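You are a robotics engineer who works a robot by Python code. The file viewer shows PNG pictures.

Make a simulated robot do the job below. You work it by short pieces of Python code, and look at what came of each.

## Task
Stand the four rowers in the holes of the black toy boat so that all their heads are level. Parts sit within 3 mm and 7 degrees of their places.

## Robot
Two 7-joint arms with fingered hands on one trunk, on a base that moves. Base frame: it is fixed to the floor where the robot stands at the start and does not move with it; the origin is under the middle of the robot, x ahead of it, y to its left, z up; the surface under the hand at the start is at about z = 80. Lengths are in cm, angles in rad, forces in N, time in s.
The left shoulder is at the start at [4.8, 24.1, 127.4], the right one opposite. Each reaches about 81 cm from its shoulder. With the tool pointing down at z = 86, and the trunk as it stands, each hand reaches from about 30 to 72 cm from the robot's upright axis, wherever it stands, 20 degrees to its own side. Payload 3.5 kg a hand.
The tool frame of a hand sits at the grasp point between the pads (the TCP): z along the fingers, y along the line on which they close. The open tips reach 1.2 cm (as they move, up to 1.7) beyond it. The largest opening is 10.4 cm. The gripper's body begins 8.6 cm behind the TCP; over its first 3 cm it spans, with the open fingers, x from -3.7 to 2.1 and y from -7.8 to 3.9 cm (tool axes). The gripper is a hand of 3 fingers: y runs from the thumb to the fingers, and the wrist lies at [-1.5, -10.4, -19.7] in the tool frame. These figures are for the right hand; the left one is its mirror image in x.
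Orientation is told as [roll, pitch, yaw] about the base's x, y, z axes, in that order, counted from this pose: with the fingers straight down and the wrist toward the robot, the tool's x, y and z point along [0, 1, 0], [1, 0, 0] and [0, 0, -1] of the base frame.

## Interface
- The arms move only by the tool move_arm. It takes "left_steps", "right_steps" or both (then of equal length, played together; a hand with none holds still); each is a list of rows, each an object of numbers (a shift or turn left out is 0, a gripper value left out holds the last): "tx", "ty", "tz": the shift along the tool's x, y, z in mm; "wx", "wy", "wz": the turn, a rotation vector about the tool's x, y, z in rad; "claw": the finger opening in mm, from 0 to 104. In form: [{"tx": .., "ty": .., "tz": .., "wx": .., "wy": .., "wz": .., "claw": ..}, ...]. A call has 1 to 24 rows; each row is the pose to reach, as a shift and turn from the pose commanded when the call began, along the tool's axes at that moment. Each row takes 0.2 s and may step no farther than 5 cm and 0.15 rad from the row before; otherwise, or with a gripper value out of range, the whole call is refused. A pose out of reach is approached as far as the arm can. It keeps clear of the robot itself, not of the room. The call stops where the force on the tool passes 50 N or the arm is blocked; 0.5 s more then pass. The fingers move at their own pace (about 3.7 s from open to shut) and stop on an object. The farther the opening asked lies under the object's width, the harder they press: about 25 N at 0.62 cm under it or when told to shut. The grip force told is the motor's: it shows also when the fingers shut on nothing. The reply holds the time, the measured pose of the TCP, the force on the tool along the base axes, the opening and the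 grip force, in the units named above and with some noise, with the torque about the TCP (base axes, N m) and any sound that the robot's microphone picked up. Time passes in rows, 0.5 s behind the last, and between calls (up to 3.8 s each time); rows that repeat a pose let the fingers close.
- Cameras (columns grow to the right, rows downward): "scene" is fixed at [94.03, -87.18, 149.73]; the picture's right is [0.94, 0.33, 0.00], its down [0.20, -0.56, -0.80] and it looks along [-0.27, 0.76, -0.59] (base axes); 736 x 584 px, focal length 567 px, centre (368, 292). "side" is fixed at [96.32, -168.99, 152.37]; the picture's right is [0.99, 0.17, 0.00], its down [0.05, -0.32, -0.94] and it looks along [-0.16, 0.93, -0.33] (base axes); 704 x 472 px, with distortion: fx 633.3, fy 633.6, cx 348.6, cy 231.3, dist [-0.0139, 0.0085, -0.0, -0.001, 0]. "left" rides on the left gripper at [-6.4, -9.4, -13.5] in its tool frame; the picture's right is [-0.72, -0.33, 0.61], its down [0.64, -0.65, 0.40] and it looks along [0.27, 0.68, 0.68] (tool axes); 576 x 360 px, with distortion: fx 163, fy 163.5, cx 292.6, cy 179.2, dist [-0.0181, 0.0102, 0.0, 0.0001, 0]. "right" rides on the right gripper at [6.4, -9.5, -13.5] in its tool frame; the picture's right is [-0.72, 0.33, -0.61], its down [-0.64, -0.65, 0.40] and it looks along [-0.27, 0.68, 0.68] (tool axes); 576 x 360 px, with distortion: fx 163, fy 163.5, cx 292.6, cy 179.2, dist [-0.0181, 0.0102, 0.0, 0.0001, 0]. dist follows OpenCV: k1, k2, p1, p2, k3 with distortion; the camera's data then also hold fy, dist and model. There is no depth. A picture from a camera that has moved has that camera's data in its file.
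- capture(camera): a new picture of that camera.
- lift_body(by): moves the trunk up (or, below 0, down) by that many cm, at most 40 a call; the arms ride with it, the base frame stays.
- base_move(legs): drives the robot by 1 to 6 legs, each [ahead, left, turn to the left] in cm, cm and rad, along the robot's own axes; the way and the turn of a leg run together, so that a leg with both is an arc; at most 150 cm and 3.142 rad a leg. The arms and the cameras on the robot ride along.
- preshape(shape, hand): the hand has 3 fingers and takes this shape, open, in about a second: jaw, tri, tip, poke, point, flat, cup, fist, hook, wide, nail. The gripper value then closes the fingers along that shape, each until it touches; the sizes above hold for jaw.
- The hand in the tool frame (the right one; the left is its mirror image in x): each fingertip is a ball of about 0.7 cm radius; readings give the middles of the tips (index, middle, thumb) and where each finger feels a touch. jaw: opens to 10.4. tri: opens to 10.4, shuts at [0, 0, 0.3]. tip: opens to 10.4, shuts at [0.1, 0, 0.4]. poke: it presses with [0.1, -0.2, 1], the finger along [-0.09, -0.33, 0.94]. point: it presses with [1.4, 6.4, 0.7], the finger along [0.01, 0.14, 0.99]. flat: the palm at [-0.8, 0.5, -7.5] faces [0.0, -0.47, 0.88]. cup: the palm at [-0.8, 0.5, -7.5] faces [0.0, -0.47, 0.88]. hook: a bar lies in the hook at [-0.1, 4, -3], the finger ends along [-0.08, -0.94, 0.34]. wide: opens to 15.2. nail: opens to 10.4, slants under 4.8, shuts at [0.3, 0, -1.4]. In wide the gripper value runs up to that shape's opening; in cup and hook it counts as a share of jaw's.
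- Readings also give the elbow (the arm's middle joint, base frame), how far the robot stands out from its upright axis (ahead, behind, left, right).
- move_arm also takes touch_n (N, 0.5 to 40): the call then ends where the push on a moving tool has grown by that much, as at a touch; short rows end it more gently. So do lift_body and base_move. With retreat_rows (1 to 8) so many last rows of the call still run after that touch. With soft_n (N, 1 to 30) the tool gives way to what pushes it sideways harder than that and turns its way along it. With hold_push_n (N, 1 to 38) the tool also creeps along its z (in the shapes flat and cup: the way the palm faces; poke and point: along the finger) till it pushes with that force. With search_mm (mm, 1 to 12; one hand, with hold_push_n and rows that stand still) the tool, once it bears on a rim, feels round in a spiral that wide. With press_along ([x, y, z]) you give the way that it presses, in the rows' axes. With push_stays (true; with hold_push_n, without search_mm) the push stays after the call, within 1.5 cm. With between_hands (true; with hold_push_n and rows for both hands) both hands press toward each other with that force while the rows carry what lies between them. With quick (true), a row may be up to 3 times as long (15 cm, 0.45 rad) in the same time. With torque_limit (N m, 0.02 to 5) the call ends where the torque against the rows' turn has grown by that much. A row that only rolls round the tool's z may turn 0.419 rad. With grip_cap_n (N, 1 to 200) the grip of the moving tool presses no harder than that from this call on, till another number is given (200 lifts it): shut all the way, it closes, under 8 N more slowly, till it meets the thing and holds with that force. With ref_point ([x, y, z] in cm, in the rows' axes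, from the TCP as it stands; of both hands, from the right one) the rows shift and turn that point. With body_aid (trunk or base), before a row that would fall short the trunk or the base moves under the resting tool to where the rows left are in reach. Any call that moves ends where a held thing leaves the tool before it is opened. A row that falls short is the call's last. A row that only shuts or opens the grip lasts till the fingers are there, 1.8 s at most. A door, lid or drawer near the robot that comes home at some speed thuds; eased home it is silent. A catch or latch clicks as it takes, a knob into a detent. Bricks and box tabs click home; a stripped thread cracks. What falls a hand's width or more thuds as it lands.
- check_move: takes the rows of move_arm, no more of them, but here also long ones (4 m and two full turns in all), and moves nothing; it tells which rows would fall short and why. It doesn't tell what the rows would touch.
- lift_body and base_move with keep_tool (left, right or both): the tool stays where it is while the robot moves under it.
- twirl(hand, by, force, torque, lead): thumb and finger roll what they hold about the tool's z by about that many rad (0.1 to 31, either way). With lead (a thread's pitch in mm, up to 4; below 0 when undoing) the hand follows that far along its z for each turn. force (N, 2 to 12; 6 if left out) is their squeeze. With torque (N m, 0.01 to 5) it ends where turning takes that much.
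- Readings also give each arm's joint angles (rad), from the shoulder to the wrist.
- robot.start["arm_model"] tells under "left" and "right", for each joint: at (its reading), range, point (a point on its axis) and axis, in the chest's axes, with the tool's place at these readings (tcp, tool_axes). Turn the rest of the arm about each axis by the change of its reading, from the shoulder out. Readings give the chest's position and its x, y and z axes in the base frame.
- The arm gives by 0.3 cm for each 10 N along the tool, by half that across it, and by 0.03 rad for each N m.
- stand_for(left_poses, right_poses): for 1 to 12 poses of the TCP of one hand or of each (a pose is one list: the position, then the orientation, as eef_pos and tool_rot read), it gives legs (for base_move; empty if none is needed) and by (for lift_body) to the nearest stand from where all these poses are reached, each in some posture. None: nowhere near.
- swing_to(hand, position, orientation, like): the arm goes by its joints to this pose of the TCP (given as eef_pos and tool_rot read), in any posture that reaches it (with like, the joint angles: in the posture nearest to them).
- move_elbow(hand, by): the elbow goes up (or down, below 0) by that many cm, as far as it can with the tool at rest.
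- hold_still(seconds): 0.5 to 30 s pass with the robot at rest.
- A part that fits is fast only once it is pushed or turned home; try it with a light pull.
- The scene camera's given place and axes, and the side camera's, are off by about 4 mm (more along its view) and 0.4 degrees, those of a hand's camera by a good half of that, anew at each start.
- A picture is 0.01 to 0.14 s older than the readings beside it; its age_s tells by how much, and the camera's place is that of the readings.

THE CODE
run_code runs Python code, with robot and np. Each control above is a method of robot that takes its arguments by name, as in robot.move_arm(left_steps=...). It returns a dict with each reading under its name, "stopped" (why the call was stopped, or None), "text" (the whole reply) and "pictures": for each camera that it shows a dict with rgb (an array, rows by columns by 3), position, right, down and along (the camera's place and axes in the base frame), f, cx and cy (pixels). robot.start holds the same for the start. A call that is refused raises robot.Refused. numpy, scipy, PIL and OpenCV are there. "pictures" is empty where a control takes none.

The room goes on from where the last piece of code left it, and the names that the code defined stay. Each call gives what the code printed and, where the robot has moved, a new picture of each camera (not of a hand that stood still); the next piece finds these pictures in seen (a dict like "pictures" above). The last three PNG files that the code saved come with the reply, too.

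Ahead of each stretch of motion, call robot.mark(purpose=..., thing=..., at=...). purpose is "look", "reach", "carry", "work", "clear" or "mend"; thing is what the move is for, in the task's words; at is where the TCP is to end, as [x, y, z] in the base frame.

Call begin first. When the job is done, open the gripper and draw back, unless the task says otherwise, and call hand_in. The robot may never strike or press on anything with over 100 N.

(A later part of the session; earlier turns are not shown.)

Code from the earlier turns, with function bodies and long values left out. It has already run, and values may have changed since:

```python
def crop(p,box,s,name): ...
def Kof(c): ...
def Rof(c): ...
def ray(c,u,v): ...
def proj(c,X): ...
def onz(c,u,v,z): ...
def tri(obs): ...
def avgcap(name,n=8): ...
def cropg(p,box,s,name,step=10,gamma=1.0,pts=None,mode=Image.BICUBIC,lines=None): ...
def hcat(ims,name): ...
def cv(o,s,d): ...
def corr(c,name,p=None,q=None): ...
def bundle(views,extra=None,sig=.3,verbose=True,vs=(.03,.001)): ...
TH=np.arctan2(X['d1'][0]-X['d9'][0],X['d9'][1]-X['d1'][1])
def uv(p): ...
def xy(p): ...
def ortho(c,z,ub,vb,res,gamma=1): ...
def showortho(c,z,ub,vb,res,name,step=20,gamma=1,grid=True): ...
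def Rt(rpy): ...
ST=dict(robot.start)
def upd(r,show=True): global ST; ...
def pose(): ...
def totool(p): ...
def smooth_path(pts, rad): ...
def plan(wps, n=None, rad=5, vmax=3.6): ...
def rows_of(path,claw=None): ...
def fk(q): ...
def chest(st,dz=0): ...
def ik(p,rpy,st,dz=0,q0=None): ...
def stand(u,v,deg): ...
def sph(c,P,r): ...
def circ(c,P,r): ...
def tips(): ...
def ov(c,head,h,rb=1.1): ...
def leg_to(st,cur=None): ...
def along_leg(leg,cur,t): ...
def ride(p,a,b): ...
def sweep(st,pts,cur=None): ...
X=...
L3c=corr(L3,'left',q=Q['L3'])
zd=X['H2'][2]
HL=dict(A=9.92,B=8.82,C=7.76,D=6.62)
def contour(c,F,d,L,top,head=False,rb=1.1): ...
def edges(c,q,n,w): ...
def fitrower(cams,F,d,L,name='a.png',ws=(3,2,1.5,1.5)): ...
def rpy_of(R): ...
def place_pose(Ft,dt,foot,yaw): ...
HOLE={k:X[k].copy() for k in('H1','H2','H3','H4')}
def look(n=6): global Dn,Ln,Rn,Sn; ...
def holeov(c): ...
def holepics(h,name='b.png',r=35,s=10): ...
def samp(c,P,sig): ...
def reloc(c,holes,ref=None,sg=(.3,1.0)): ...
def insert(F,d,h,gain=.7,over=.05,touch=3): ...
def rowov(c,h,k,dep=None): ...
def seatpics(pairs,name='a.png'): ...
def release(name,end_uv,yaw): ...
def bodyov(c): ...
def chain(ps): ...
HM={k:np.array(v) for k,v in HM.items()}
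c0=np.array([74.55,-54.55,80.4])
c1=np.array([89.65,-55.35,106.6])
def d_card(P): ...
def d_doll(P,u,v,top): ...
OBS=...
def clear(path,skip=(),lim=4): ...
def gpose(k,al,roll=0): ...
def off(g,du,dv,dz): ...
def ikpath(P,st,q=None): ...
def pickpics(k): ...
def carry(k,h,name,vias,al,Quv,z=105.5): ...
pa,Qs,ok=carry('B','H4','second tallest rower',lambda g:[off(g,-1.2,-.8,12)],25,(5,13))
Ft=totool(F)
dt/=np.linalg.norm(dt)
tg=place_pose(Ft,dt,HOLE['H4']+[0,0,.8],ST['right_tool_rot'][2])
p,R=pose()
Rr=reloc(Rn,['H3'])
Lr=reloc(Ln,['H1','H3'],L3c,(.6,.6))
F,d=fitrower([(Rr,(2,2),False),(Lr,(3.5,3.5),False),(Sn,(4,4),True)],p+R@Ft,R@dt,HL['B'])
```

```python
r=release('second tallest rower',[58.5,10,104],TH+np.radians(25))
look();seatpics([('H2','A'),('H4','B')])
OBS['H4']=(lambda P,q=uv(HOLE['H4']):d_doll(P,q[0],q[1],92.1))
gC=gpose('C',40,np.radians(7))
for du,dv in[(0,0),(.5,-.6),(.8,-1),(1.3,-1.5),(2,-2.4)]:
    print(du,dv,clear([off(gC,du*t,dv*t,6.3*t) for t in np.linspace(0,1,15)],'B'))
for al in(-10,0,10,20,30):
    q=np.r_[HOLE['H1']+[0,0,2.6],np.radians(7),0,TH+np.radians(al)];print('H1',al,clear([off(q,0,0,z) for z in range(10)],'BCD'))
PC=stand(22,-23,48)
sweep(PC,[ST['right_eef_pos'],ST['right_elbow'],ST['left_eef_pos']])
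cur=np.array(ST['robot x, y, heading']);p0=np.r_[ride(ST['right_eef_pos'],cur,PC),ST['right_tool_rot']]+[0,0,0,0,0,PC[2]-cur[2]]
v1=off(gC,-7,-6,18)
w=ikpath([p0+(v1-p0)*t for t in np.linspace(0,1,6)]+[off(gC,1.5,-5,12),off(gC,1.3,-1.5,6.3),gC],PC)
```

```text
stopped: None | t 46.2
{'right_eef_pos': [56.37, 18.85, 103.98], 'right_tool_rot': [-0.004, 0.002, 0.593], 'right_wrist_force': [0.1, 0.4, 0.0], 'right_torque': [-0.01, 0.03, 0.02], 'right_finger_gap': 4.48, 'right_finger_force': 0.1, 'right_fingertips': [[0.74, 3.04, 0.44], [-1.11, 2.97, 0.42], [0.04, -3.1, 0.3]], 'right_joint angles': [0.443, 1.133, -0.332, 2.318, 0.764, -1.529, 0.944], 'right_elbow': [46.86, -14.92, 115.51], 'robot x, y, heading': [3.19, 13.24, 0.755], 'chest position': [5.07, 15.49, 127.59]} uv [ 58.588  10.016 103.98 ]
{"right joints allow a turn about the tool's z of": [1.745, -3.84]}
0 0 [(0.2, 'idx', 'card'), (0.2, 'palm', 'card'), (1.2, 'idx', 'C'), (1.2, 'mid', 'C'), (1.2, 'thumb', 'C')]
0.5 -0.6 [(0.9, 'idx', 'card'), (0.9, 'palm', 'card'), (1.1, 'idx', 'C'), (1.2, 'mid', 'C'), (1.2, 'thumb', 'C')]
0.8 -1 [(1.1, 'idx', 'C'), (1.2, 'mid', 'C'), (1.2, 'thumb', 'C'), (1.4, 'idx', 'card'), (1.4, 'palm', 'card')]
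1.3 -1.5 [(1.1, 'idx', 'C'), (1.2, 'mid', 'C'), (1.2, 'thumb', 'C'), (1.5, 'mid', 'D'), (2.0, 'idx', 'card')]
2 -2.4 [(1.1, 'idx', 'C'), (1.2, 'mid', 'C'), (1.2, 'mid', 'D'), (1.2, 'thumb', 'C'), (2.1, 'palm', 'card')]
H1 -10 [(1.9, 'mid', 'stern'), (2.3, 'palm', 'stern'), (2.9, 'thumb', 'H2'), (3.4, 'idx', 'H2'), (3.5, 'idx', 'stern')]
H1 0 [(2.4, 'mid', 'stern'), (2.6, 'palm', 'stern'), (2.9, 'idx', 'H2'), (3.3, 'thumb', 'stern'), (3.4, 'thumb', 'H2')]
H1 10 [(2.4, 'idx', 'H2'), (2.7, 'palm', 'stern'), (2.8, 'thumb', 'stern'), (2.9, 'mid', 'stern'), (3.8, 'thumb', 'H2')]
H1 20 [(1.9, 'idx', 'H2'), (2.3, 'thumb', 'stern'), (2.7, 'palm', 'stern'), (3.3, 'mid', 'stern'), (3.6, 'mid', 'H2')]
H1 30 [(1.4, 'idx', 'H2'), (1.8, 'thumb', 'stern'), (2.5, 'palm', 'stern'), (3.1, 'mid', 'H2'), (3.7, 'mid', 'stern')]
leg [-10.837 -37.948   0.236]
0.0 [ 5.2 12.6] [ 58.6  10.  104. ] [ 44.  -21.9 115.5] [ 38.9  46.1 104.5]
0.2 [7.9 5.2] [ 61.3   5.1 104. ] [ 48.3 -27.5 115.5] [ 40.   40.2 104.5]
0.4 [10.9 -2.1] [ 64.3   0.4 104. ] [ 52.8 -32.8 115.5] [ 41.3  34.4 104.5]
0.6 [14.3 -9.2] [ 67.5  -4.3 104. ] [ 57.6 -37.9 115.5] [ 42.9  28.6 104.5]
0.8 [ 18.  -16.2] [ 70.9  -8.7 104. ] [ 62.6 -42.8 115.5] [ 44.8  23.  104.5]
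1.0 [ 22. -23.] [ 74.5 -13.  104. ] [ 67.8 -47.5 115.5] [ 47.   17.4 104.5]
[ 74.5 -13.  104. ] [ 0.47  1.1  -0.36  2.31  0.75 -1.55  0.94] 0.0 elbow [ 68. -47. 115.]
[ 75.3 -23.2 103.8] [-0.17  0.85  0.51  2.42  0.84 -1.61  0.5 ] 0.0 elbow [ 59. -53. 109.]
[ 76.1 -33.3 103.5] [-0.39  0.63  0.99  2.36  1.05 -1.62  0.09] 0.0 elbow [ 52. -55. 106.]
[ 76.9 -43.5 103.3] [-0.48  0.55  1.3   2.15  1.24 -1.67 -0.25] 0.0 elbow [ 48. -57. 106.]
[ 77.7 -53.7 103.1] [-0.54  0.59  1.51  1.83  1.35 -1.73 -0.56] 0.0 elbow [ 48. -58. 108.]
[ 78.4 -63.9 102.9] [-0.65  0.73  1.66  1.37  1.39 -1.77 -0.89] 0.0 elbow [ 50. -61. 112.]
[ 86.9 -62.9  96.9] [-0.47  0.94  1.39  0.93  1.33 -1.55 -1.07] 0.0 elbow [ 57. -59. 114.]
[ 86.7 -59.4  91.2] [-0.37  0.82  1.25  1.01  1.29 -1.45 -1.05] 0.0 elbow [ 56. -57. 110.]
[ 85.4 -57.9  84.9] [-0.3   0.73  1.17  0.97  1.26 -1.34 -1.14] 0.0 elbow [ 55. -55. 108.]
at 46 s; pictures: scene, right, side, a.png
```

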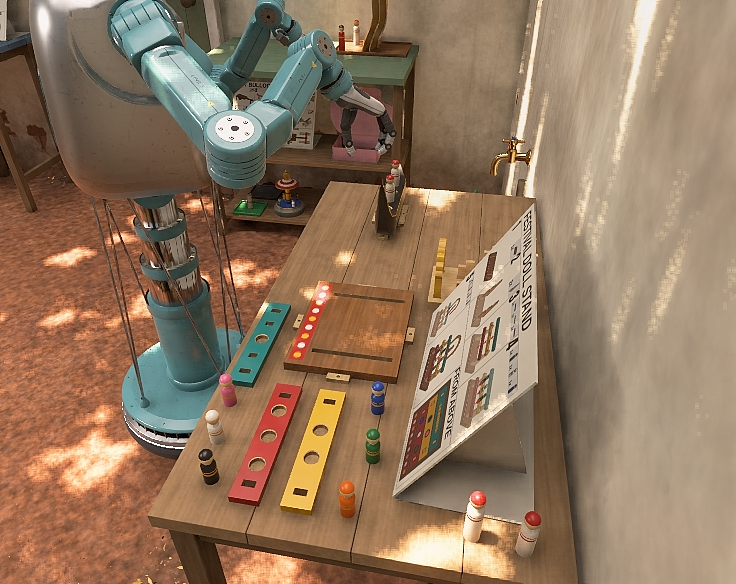

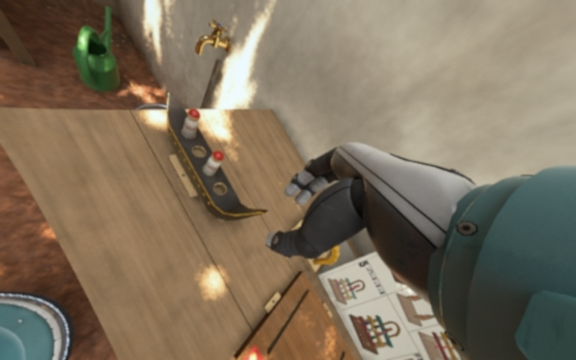

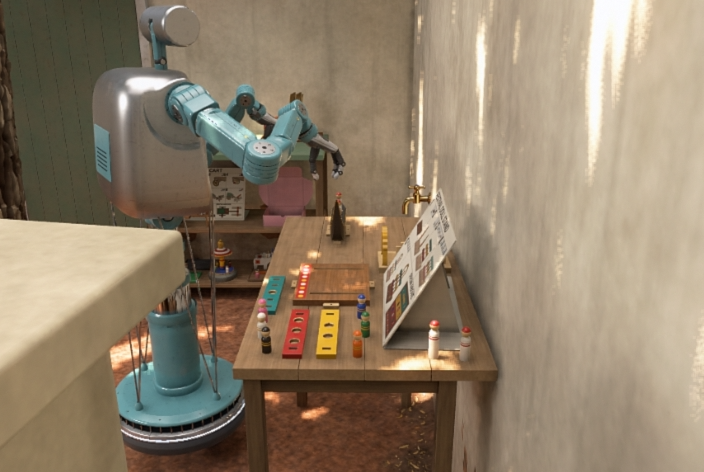

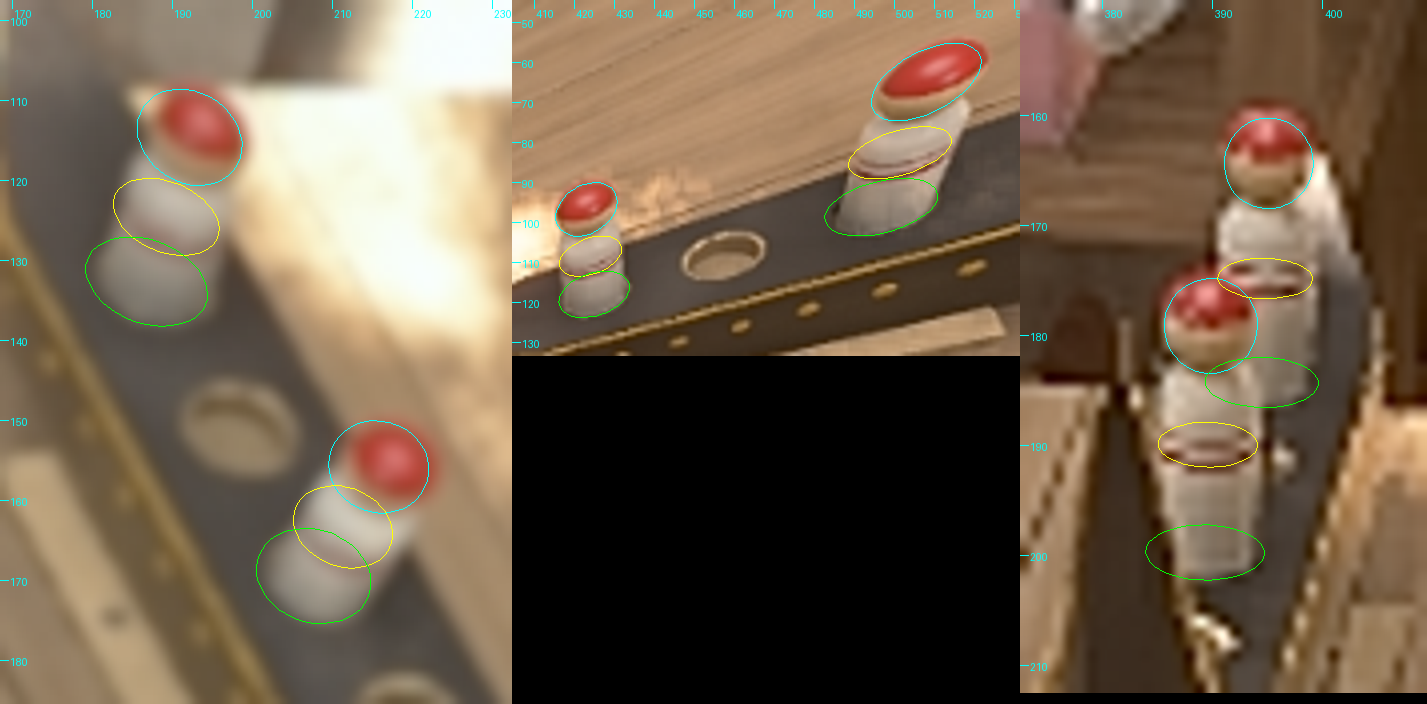

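```python
PC=stand(22,-23,0);PC[2]=ST['robot x, y, heading'][2]
robot.mark(purpose='reach',thing='third tallest rower',at=[float(v) for v in gC[:3]])
r=upd(robot.base_move(legs=[leg_to(PC)]))
preC=off(gC,1.3,-1.55,6.3)
pa=plan([off(gC,-7,-5.5,17),off(gC,1.3,-4,11),preC],rad=[5,4],vmax=4.2)
def dense(pa):
    P=np.vstack([np.r_[ST['right_eef_pos'],ST['right_tool_rot']],pa]);t=np.linspace(0,len(P)-1,4*len(P));return np.stack([np.interp(t,np.arange(len(P)),P[:,k]) for k in range(6)],1)
print(len(pa),clear(dense(pa),'B'));print(robot.check_move(right_steps=rows_of(pa,44))['text'])
print(uv([*ST['robot x, y, heading'][:2],0]))
```

```text
stopped: None | t 48.9
{'right_eef_pos': [78.5, -13.58, 103.88], 'right_tool_rot': [0.002, 0.0, 0.59], 'right_wrist_force': [0.4, -0.8, -0.1], 'right_torque': [0.01, 0.0, 0.01], 'right_finger_gap': 4.48, 'right_finger_force': 0.0, 'right_fingertips': [[0.74, 3.04, 0.44], [-1.11, 2.97, 0.42], [0.04, -3.1, 0.3]], 'right_joint angles': [0.435, 1.136, -0.325, 2.321, 0.768, -1.522, 0.948], 'right_elbow': [69.18, -47.11, 115.83], 'robot x, y, heading': [25.2, -18.97, 0.765], 'chest position': [27.18, -16.86, 127.64]} uv [ 75.503 -25.414 103.88 ]
18 [(2.0, 'idx', 'card'), (2.1, 'palm', 'card'), (2.5, 'idx', 'C'), (2.8, 'thumb', 'C'), (3.0, 'mid', 'D')]
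every row is in reach
right fingertips at the last pose, as now bent (base frame): [[96.3, -42.6, 91.0], [97.6, -43.8, 90.8], [92.8, -47.7, 91.0]]
[ 22.006 -22.598   0.   ]
at 49 s; pictures: scene, right, left, side
```

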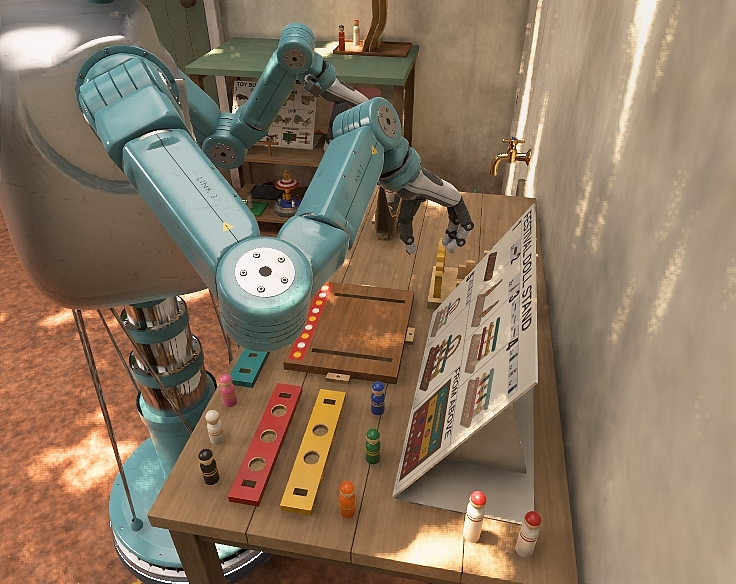

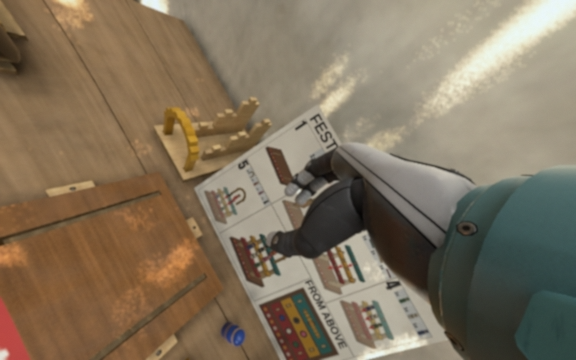

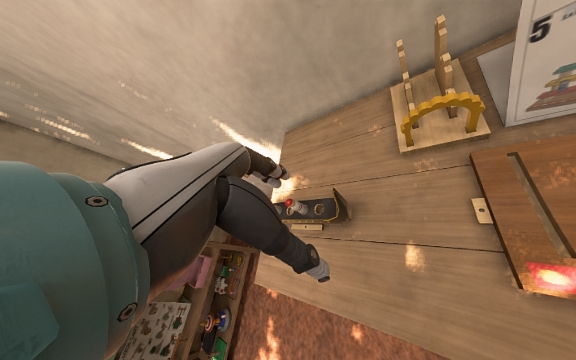

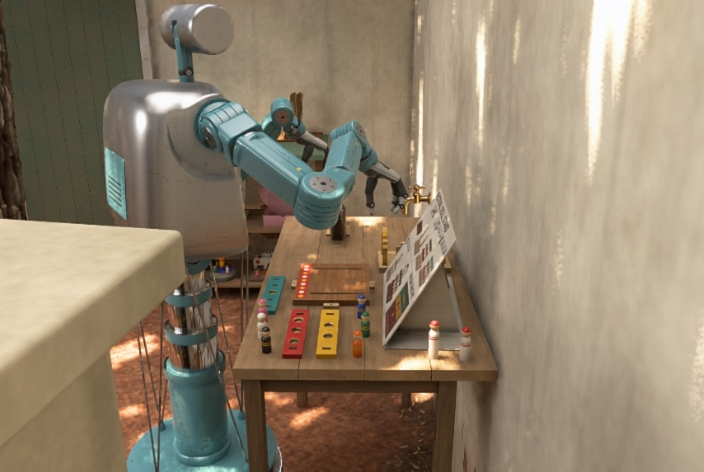

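```python
pa=plan([off(gC,-7.5,-6.5,17),off(gC,1.3,-4.8,11),preC],rad=[5,4],n=21)
t=robot.check_move(right_steps=rows_of(pa,44))['text'];print(t,clear(dense(pa),'B'))
def modelpics(name='b.png'):
    p,R=pose()
    hcat([cropg(c,bx,s,None,step=20,lines=[(sph(c,p+R@x[:3],x[3]),(0,255,0)) for S in HM.values() for x in list(S[::6])+[S[-1]]]+[(proj(c,xy([c0,c1])),(255,0,255))]) for c,bx,s in((Sn,(360,300,600,584),3),(Dn,(370,190,510,380),5))],name)
if t.startswith('every'):
    r=upd(robot.move_arm(right_steps=rows_of(pa,44)))
    pickpics('C');modelpics()
```

```text
every row is in reach
right fingertips at the last pose, as now bent (base frame): [[96.3, -42.6, 91.0], [97.6, -43.8, 90.8], [92.8, -47.7, 91.0]] [(2.0, 'idx', 'card'), (2.1, 'palm', 'card'), (2.5, 'idx', 'C'), (2.8, 'thumb', 'C'), (3.0, 'mid', 'D')]
stopped: None | t 53.7
{'right_eef_pos': [94.86, -45.35, 91.2], 'right_tool_rot': [0.123, 0.003, 0.857], 'right_wrist_force': [1.3, 0.2, 0.8], 'right_torque': [0.0, -0.01, -0.01], 'right_finger_gap': 4.36, 'right_finger_force': 0.0, 'right_fingertips': [[0.6, 2.9, 0.35], [-1.11, 2.83, 0.42], [0.0, -3.03, 0.31]], 'right_joint angles': [-0.173, 1.075, 0.538, 0.983, 1.628, -1.19, -0.96], 'right_elbow': [63.59, -53.19, 114.15], 'robot x, y, heading': [25.22, -19.0, 0.765], 'chest position': [27.18, -16.84, 127.62]} uv [ 86.817 -59.311  91.2  ]
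{"right joints allow a turn about the tool's z of": [2.967, -0.349]}
at 54 s; pictures: scene, right, side, a.png, b.png
```

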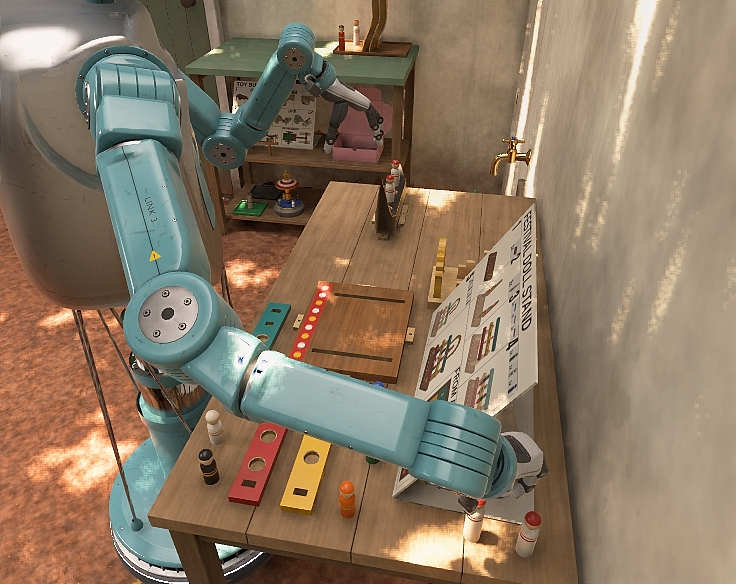

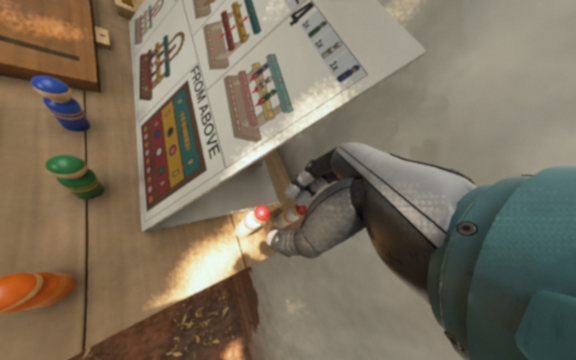

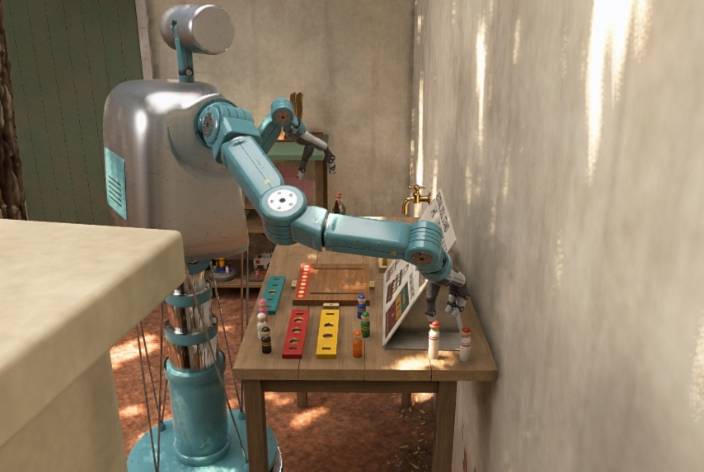

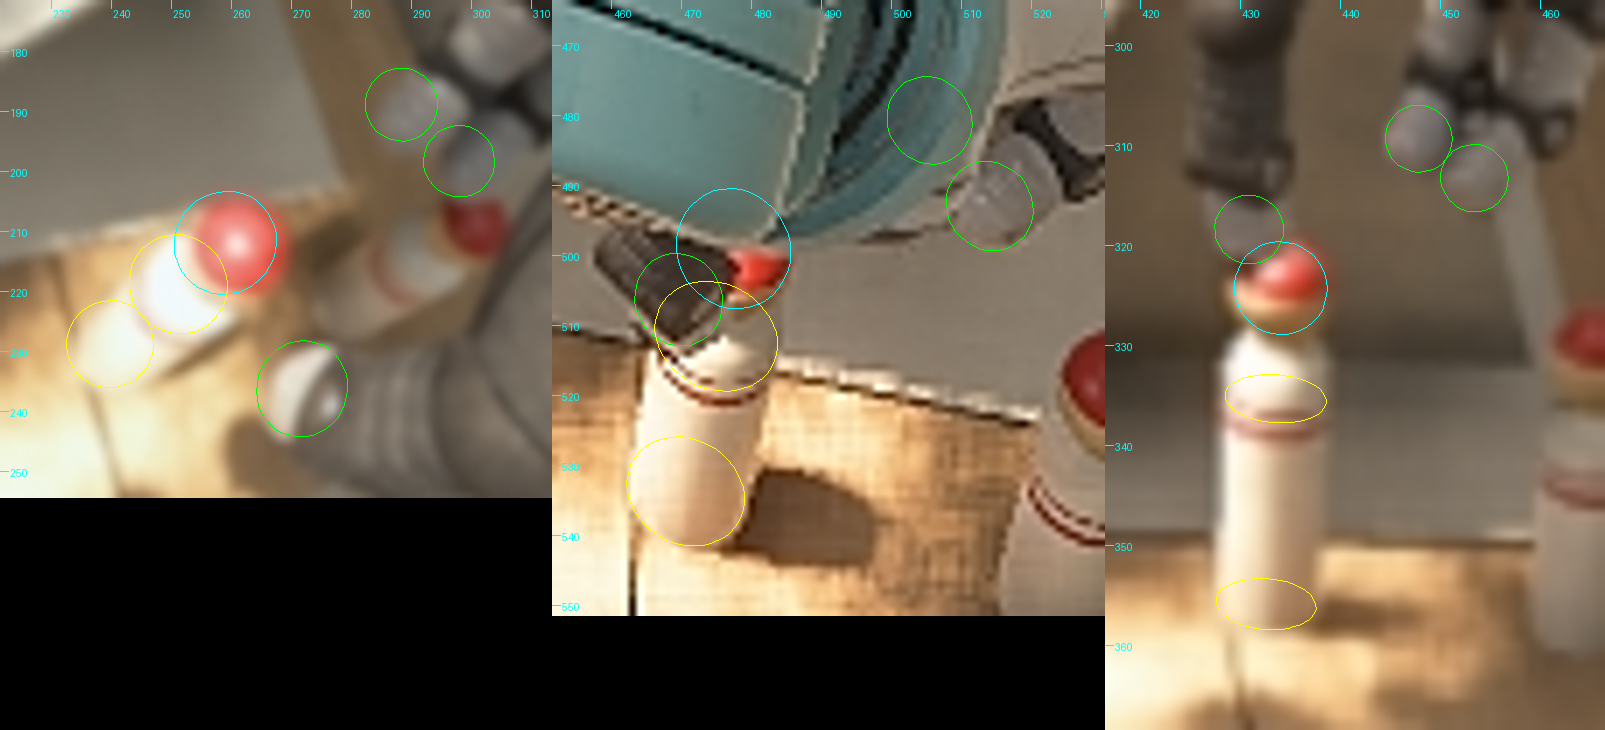

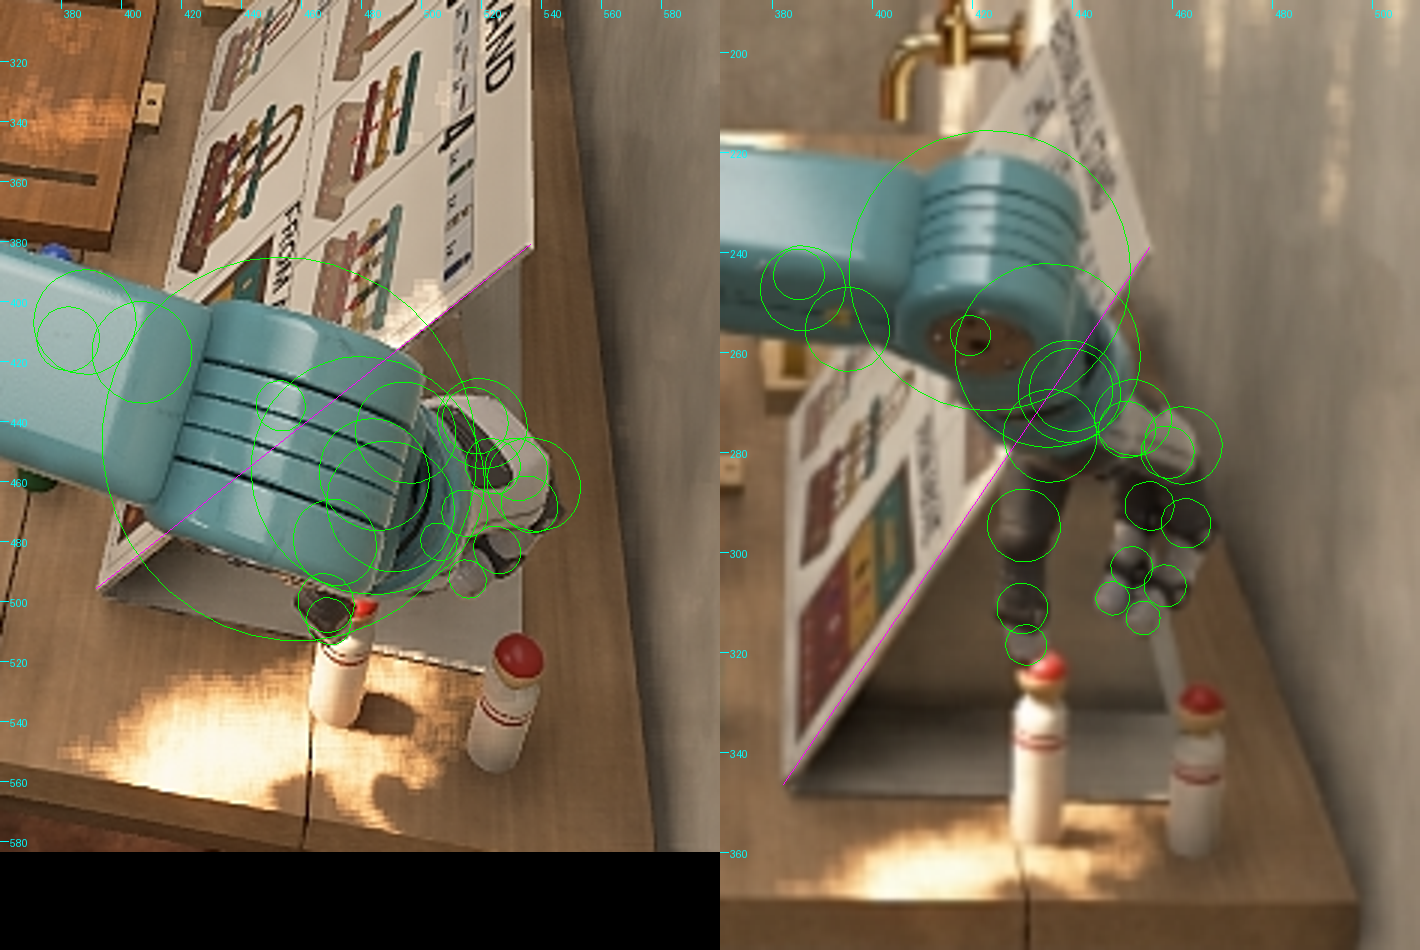

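```python
pa=plan([gC],n=6);t=robot.check_move(right_steps=rows_of(pa,44))['text'];print(t)
if t.startswith('every'):
    r=upd(robot.move_arm(right_steps=rows_of(pa,[44,44,44,40,36,32])))
    if not r['stopped'] and np.abs(np.array(ST['right_eef_pos'])-gC[:3]).max()<.3:
        r=upd(robot.move_arm(right_steps=[dict(claw=13)],grip_cap_n=14))
    pickpics('C')
```

```text
every row is in reach
right fingertips at the last pose, as now bent (base frame): [[94.7, -41.5, 84.7], [96.0, -42.6, 84.5], [91.3, -46.3, 84.7]]
stopped: None | t 55.3
{'right_eef_pos': [93.19, -44.17, 85.02], 'right_tool_rot': [0.119, -0.005, 0.848], 'right_wrist_force': [1.0, -0.7, -0.4], 'right_torque': [0.0, -0.02, -0.01], 'right_finger_gap': 3.23, 'right_finger_force': 0.2, 'right_fingertips': [[0.62, 2.09, 0.41], [-1.11, 2.53, 0.25], [0.01, -2.1, 0.14]], 'right_joint angles': [-0.134, 0.956, 0.475, 0.96, 1.587, -1.093, -1.028], 'right_elbow': [62.15, -52.0, 110.78], 'robot x, y, heading': [25.22, -19.0, 0.765], 'chest position': [27.18, -16.84, 127.62]} uv [ 85.347 -57.89   85.02 ]
{"right joints allow a turn about the tool's z of": [2.793, -0.349]}
stopped: None | t 56.9
{'right_eef_pos': [93.21, -44.17, 85.02], 'right_tool_rot': [0.119, -0.005, 0.848], 'right_wrist_force': [-1.3, 0.6, -0.1], 'right_torque': [-0.01, -0.04, 0.01], 'right_finger_gap': 1.83, 'right_finger_force': 9.8, 'right_fingertips': [[0.64, 1.27, 0.26], [-1.15, 1.32, 0.29], [0.08, -1.57, 0.2]], 'right_joint angles': [-0.134, 0.958, 0.475, 0.958, 1.587, -1.094, -1.028], 'right_elbow': [62.33, -51.91, 111.21], 'robot x, y, heading': [25.22, -19.0, 0.765], 'chest position': [27.18, -16.84, 127.62]} uv [ 85.367 -57.893  85.02 ]
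{'left_mean force': [0.09, -0.19, 0.16], 'right_mean force': [-0.11, -0.15, 0.01], 'right_touch': [[0.28, 0.85, 0.32], [-0.85, 1.0, 0.44], [0.06, -1.03, 0.21]], "right joints allow a turn about the tool's z of": [2.793, -0.349]}
at 57 s; pictures: scene, right, side, a.png
```

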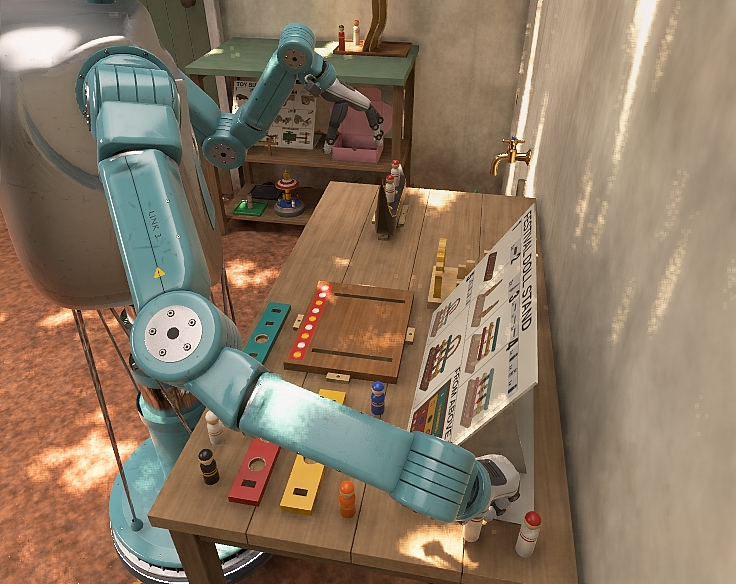

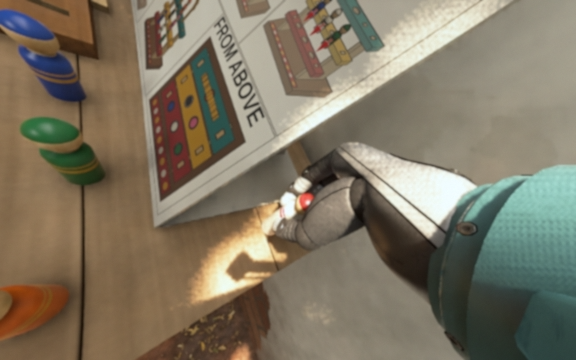

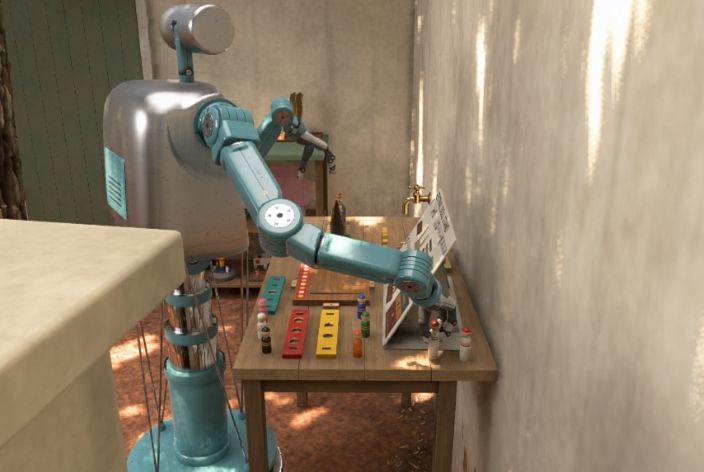

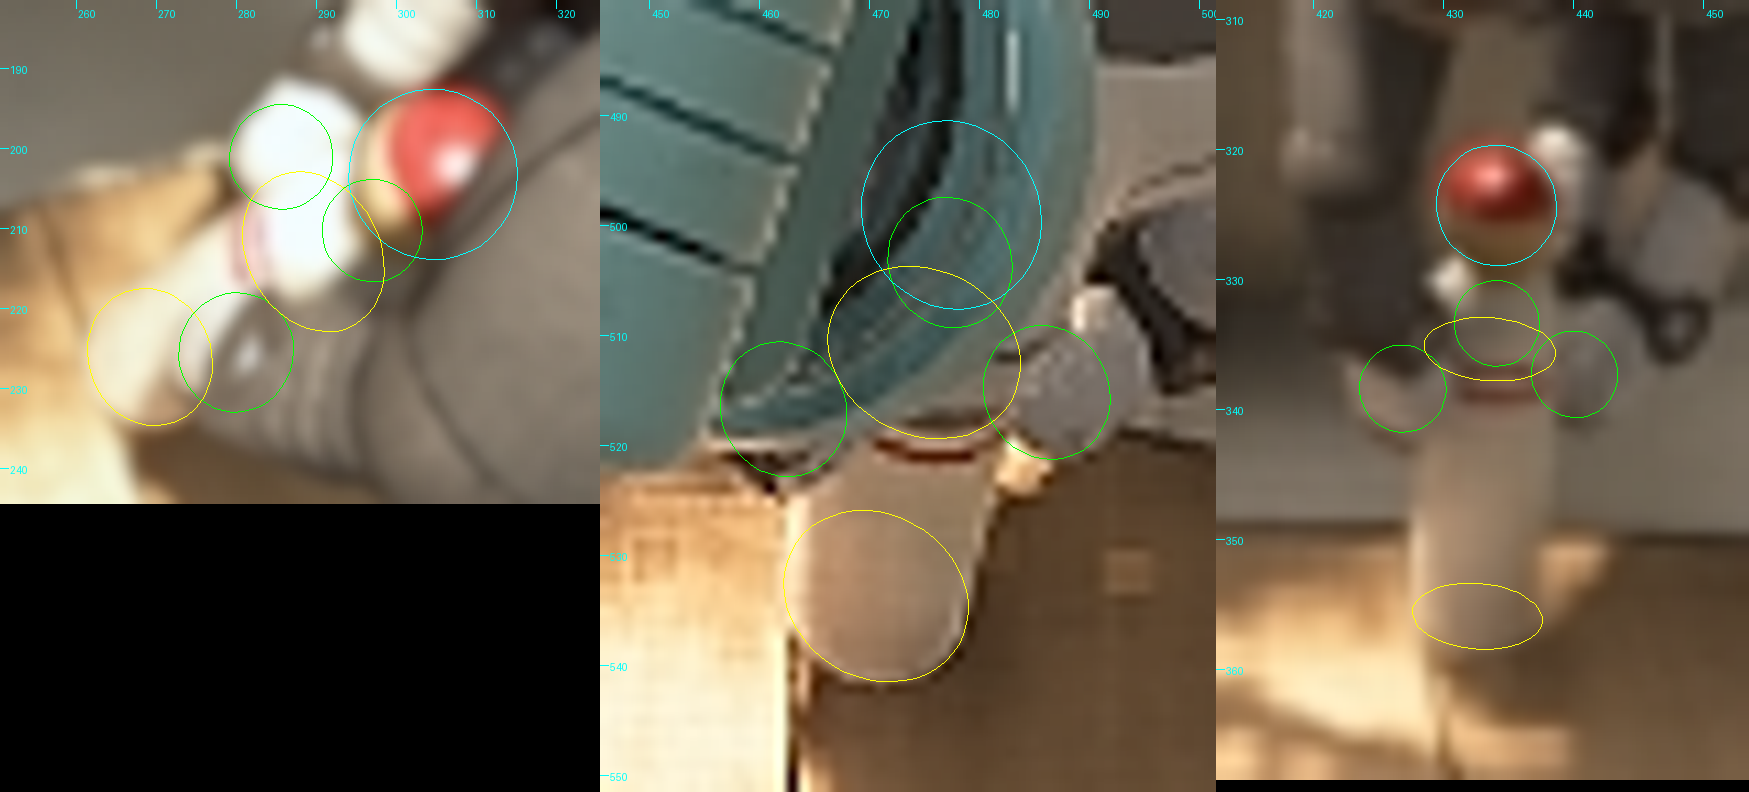

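```python
def carry(k,h,vias,al,Qs,z=105.5):
    cur=np.array(ST['robot x, y, heading']);p,R=pose();g=np.r_[p,ST['right_tool_rot']]
    e=ride([HOLE[h][0],HOLE[h][1],z],Qs,cur)
    pa=plan(vias(g)+[[*e,g[3],g[4],TH+np.radians(al)+cur[2]-Qs[2]]],rad=5,n=24)
    print(len(pa),'max step',np.linalg.norm(np.diff(pa[:,:3],axis=0),axis=1).max(),uv(e),clear(dense(pa),'BCD'[:'BCD'.index(k)+1]))
    t=robot.check_move(right_steps=rows_of(pa))['text'];print(t)
    return pa,t.startswith('every row') and clear(dense(pa),'BCD'[:'BCD'.index(k)+1],9)[0][0]>1.2
p,R=pose();Ft=totool([X['C'][0],X['C'][1],80]);dt=np.array([0,0,1.])@R
Qs=stand(6,10,0);Qs[2]=ST['robot x, y, heading'][2]
pa,ok=carry('C','H1',lambda g:[off(g,.4,-1.6,4.5),off(g,-1.5,-6,11.5),off(g,-10,-5,17.5)],12,Qs)
if ok:
    robot.mark(purpose='carry',thing='third tallest rower, to the second shallowest hole of the boat',at=[float(HOLE['H1'][0]),float(HOLE['H1'][1]),88.3])
    r=upd(robot.move_arm(right_steps=rows_of(pa)))
    if not r['stopped'] and ST['right_finger_force']>2:
        r=upd(robot.base_move(legs=[leg_to(Qs)]))
        look();p,R=pose();print(Ft,dt)
        F,d=fitrower([(Rn,(1.2,1.2),False),(Ln,(3,3),False),(Sn,(3.3,3.3),True)],p+R@Ft,R@dt,HL['C'],ws=(4,3,2,1.5))
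```

```text
24 max step 4.100659489396226 [ 77.877 -13.437 105.5  ] [(1.7, 'mid', 'D'), (2.0, 'palm', 'card'), (2.1, 'idx', 'card'), (3.4, 'thumb', 'card'), (3.5, 'idx', 'D')]
every row is in reach
right fingertips at the last pose, as now bent (base frame): [[80.2, -0.3, 105.3], [80.9, -1.9, 105.1], [77.7, -1.7, 105.3]]
stopped: None | t 62.2
{'right_eef_pos': [79.2, -1.42, 105.45], 'right_tool_rot': [0.12, -0.002, 0.365], 'right_wrist_force': [0.0, -0.3, 0.2], 'right_torque': [0.0, 0.01, 0.01], 'right_finger_gap': 1.62, 'right_finger_force': 9.6, 'right_fingertips': [[0.65, 1.32, 0.47], [-1.16, 1.43, 0.43], [-0.05, -1.6, 0.17]], 'right_joint angles': [-0.902, 2.372, 0.728, 2.042, 1.018, -0.983, 1.894], 'right_elbow': [73.69, -32.97, 138.13], 'robot x, y, heading': [25.22, -19.0, 0.765], 'chest position': [27.19, -16.85, 127.56]} uv [ 78.053 -13.504 105.45 ]
{'right_touch': [[0.25, 0.94, 0.24], [-0.84, 0.97, 0.5], [-0.08, -1.0, 0.22]], "right joints allow a turn about the tool's z of": [0.873, -0.698]}
stopped: None | t 65.1
{'right_eef_pos': [58.45, 28.71, 105.32], 'right_tool_rot': [0.12, 0.001, 0.371], 'right_wrist_force': [0.1, 0.6, -0.3], 'right_torque': [0.01, 0.01, -0.03], 'right_finger_gap': 1.62, 'right_finger_force': 9.3, 'right_fingertips': [[0.65, 1.32, 0.47], [-1.16, 1.43, 0.43], [-0.05, -1.6, 0.17]], 'right_joint angles': [-0.902, 2.372, 0.728, 2.042, 1.018, -0.981, 1.894], 'right_elbow': [52.65, -3.14, 138.34], 'robot x, y, heading': [4.3, 11.41, 0.764], 'chest position': [6.43, 13.07, 127.53]} uv [ 62.15   19.442 105.32 ]
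{'right_touch': [[0.35, 0.89, 0.24], [-0.83, 0.97, 0.35], [-0.07, -0.98, 0.21]]}
[-0.827  0.127  4.958] [ 0.119  0.005 -0.993]
fit rms [(21, 0.41), (38, 0.32)]
foot uv [ 61.99   19.162 100.413] dir uv [-0.     0.022  1.   ] | tool foot [-0.825 -0.212  4.843] tool dir [ 0.141  0.004 -0.99 ]
at 65 s; pictures: scene, right, left, side
```

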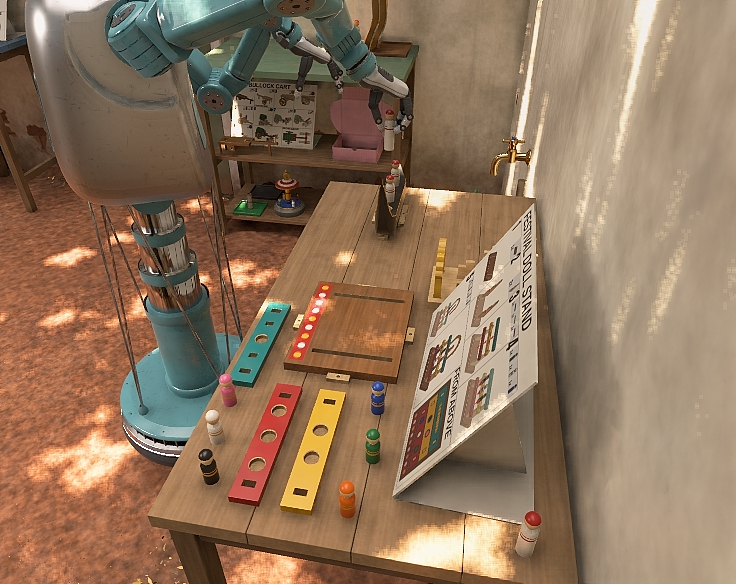

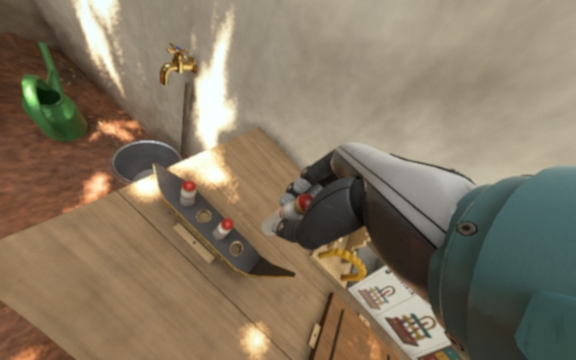

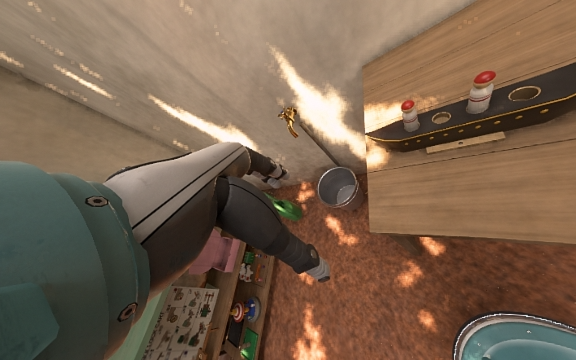

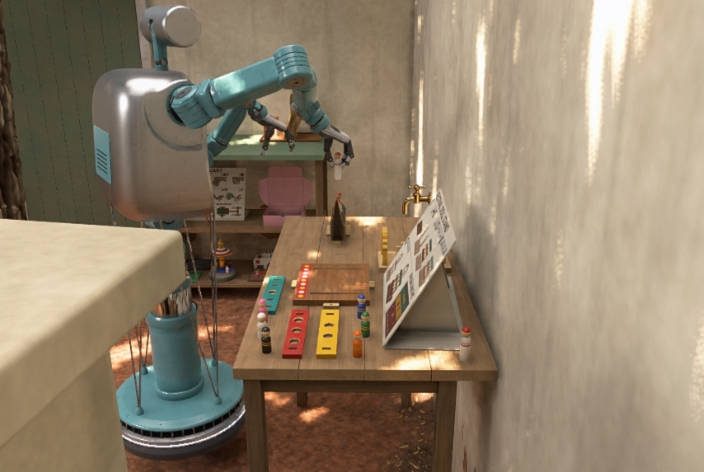

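```python
Ft=np.array([-.83,-.02,4.92]);dt=np.array([.128,.005,-.99]);dt/=np.linalg.norm(dt)
tg=place_pose(Ft,dt,HOLE['H1']+[0,0,.8],ST['right_tool_rot'][2]);print(tg)
pa=plan([tg],n=7)
t=robot.check_move(right_steps=rows_of(np.vstack([pa,off(tg,0,0,-3.2)])))['text'];print(t,clear(np.vstack([pa,off(tg,0,0,-3.2)]),'BCD'))
if t.startswith('every'):
    r=upd(robot.move_arm(right_steps=rows_of(pa)))
    look();p,R=pose()
    Rr=reloc(Rn,['H3']);Lr=reloc(Ln,['H3'],L3c,(.6,.6))
    F,d=fitrower([(Rr,(1.2,.6),False),(Lr,(2.5,2.5),False),(Sn,(3,3),True)],p+R@Ft,R@dt,HL['C'])
    print('foot-hole',uv(F-HOLE['H1']))
    hcat([showortho(c,zd,(58,68),(15,30),.02,None,step=1,gamma=.8,grid=False) for c in(Rr,Lr)],'b.png')
    print(uv(Rr['position']),uv(Lr['position']))
```

```text
[58.123 28.597 91.292  0.129 -0.005  0.371]
right hand would fall short: row 6, 7, 8 (row 6: joint 1, 2 at its end (1 is at the shoulder); short by 0.5 cm and 0.0 rad; another posture of the arm reaches the last pose; with body_aid the robot looks for a place from which the rows are in reach)
right fingertips at the last pose, as now bent (base frame): [[59.0, 29.7, 87.9], [59.7, 28.2, 87.7], [56.5, 28.1, 88.0]] [(2.1, 'idx', 'H2'), (2.8, 'palm', 'stern'), (2.8, 'thumb', 'stern'), (3.1, 'mid', 'stern'), (3.7, 'mid', 'H2')]
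at 65 s; pictures: scene, side
```

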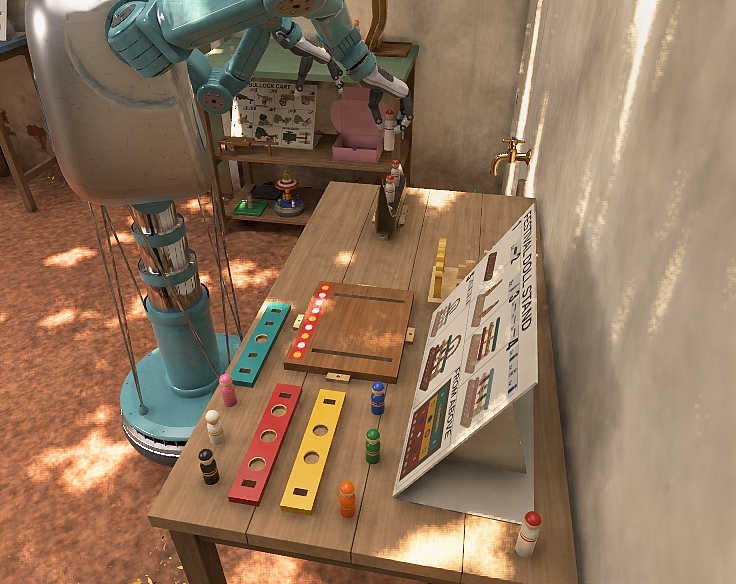

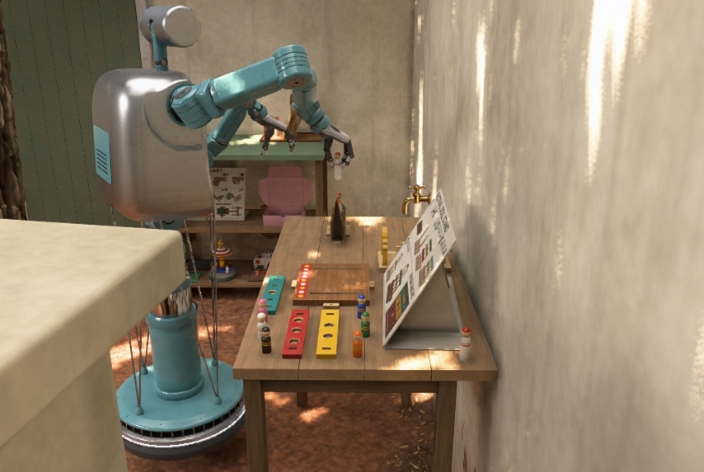

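```python
p,R=pose()
t=robot.check_move(right_steps=rows_of(np.array([off(tg,0,0,z) for z in(12,9,7,5,3.5,3)])))['text'];print(t)
if t.startswith('every'):
    r=upd(robot.lift_body(by=-7));print(ST['chest axes'],ST['left_eef_pos'])
    pa=plan([tg],n=5)
    t=robot.check_move(right_steps=rows_of(np.vstack([pa,off(tg,0,0,-3.3)])))['text'];print(t)
    if t.startswith('every') and not r['stopped']:
        r=upd(robot.move_arm(right_steps=rows_of(pa)))
        look();p,R=pose()
        Rr=reloc(Rn,['H3']);Lr=reloc(Ln,['H3'],L3c,(.6,.6))
        F,d=fitrower([(Rr,(1.2,.6),False),(Lr,(2.5,2.5),False),(Sn,(3,3),True)],p+R@Ft,R@dt,HL['C'])
        print('foot-hole',uv(F-HOLE['H1']))
        hcat([showortho(c,zd,(58,68),(15,30),.02,None,step=1,gamma=.8,grid=False) for c in(Rr,Lr)],'b.png')
        print(uv(Rr['position']),uv(Lr['position']))
```

```text
every row is in reach
right fingertips at the last pose, as now bent (base frame): [[59.0, 29.7, 94.2], [59.7, 28.2, 93.9], [56.5, 28.1, 94.3]]
stopped: None | t 66.5
{'right_eef_pos': [58.19, 28.77, 98.65], 'right_tool_rot': [0.12, 0.001, 0.371], 'right_wrist_force': [0.2, 0.4, 0.8], 'right_torque': [0.01, 0.03, -0.01], 'right_finger_gap': 1.62, 'right_finger_force': 9.3, 'right_fingertips': [[0.65, 1.32, 0.47], [-1.05, 1.38, 0.33], [0.11, -1.63, 0.2]], 'right_joint angles': [-0.766, 2.393, 0.634, 2.119, 1.002, -0.955, 1.976], 'right_elbow': [53.22, -2.09, 132.97], 'robot x, y, heading': [4.28, 11.42, 0.764], 'chest position': [7.63, 14.36, 120.57]} uv [61.902 19.541 98.65 ]
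{'right_touch': [[0.39, 0.9, 0.34], [-0.78, 1.03, 0.35], [-0.03, -0.98, 0.18]]}
[[0.7161, 0.6862, -0.1274], [-0.6919, 0.722, -0.0001], [0.0919, 0.0882, 0.9919]] [32.4, 49.16, 97.53]
every row is in reach
right fingertips at the last pose, as now bent (base frame): [[59.3, 29.7, 87.5], [60.0, 28.1, 87.4], [56.8, 28.1, 87.6]]
stopped: None | t 67.9
{'right_eef_pos': [58.28, 28.64, 91.13], 'right_tool_rot': [0.128, -0.009, 0.371], 'right_wrist_force': [0.9, 0.0, 1.1], 'right_torque': [0.01, 0.02, -0.02], 'right_finger_gap': 1.62, 'right_finger_force': 9.7, 'right_fingertips': [[0.65, 1.32, 0.47], [-1.05, 1.38, 0.33], [0.11, -1.63, 0.2]], 'right_joint angles': [-0.991, 2.412, 0.623, 2.075, 0.737, -0.944, 2.159], 'right_elbow': [54.86, -0.04, 128.5], 'robot x, y, heading': [4.28, 11.42, 0.764], 'chest position': [7.68, 14.38, 120.56]} uv [61.972 19.399 91.13 ]
{'right_touch': [[0.38, 0.92, 0.26], [-0.79, 1.0, 0.39], [-0.04, -0.99, 0.19]], "right joints allow a turn about the tool's z of": [0.698, -2.269]}
H3 [-0.034 -0.062  0.   ] 0.29
H3 [-0.099 -0.009  0.   ] 0.33
fit rms [(23, 0.35), (18, 0.29), (23, 0.86)]
foot uv [61.956 19.22  85.992] dir uv [ 0.078 -0.074  0.994] | tool foot [-0.826 -0.1    5.074] tool dir [ 0.039  0.069 -0.997]
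foot-hole [0.1   0.027 0.486]
[ 51.65   21.996 105.25 ] [ 35.652  32.654 110.896]
at 68 s; pictures: scene, right, left, side, a.png, b.png
```

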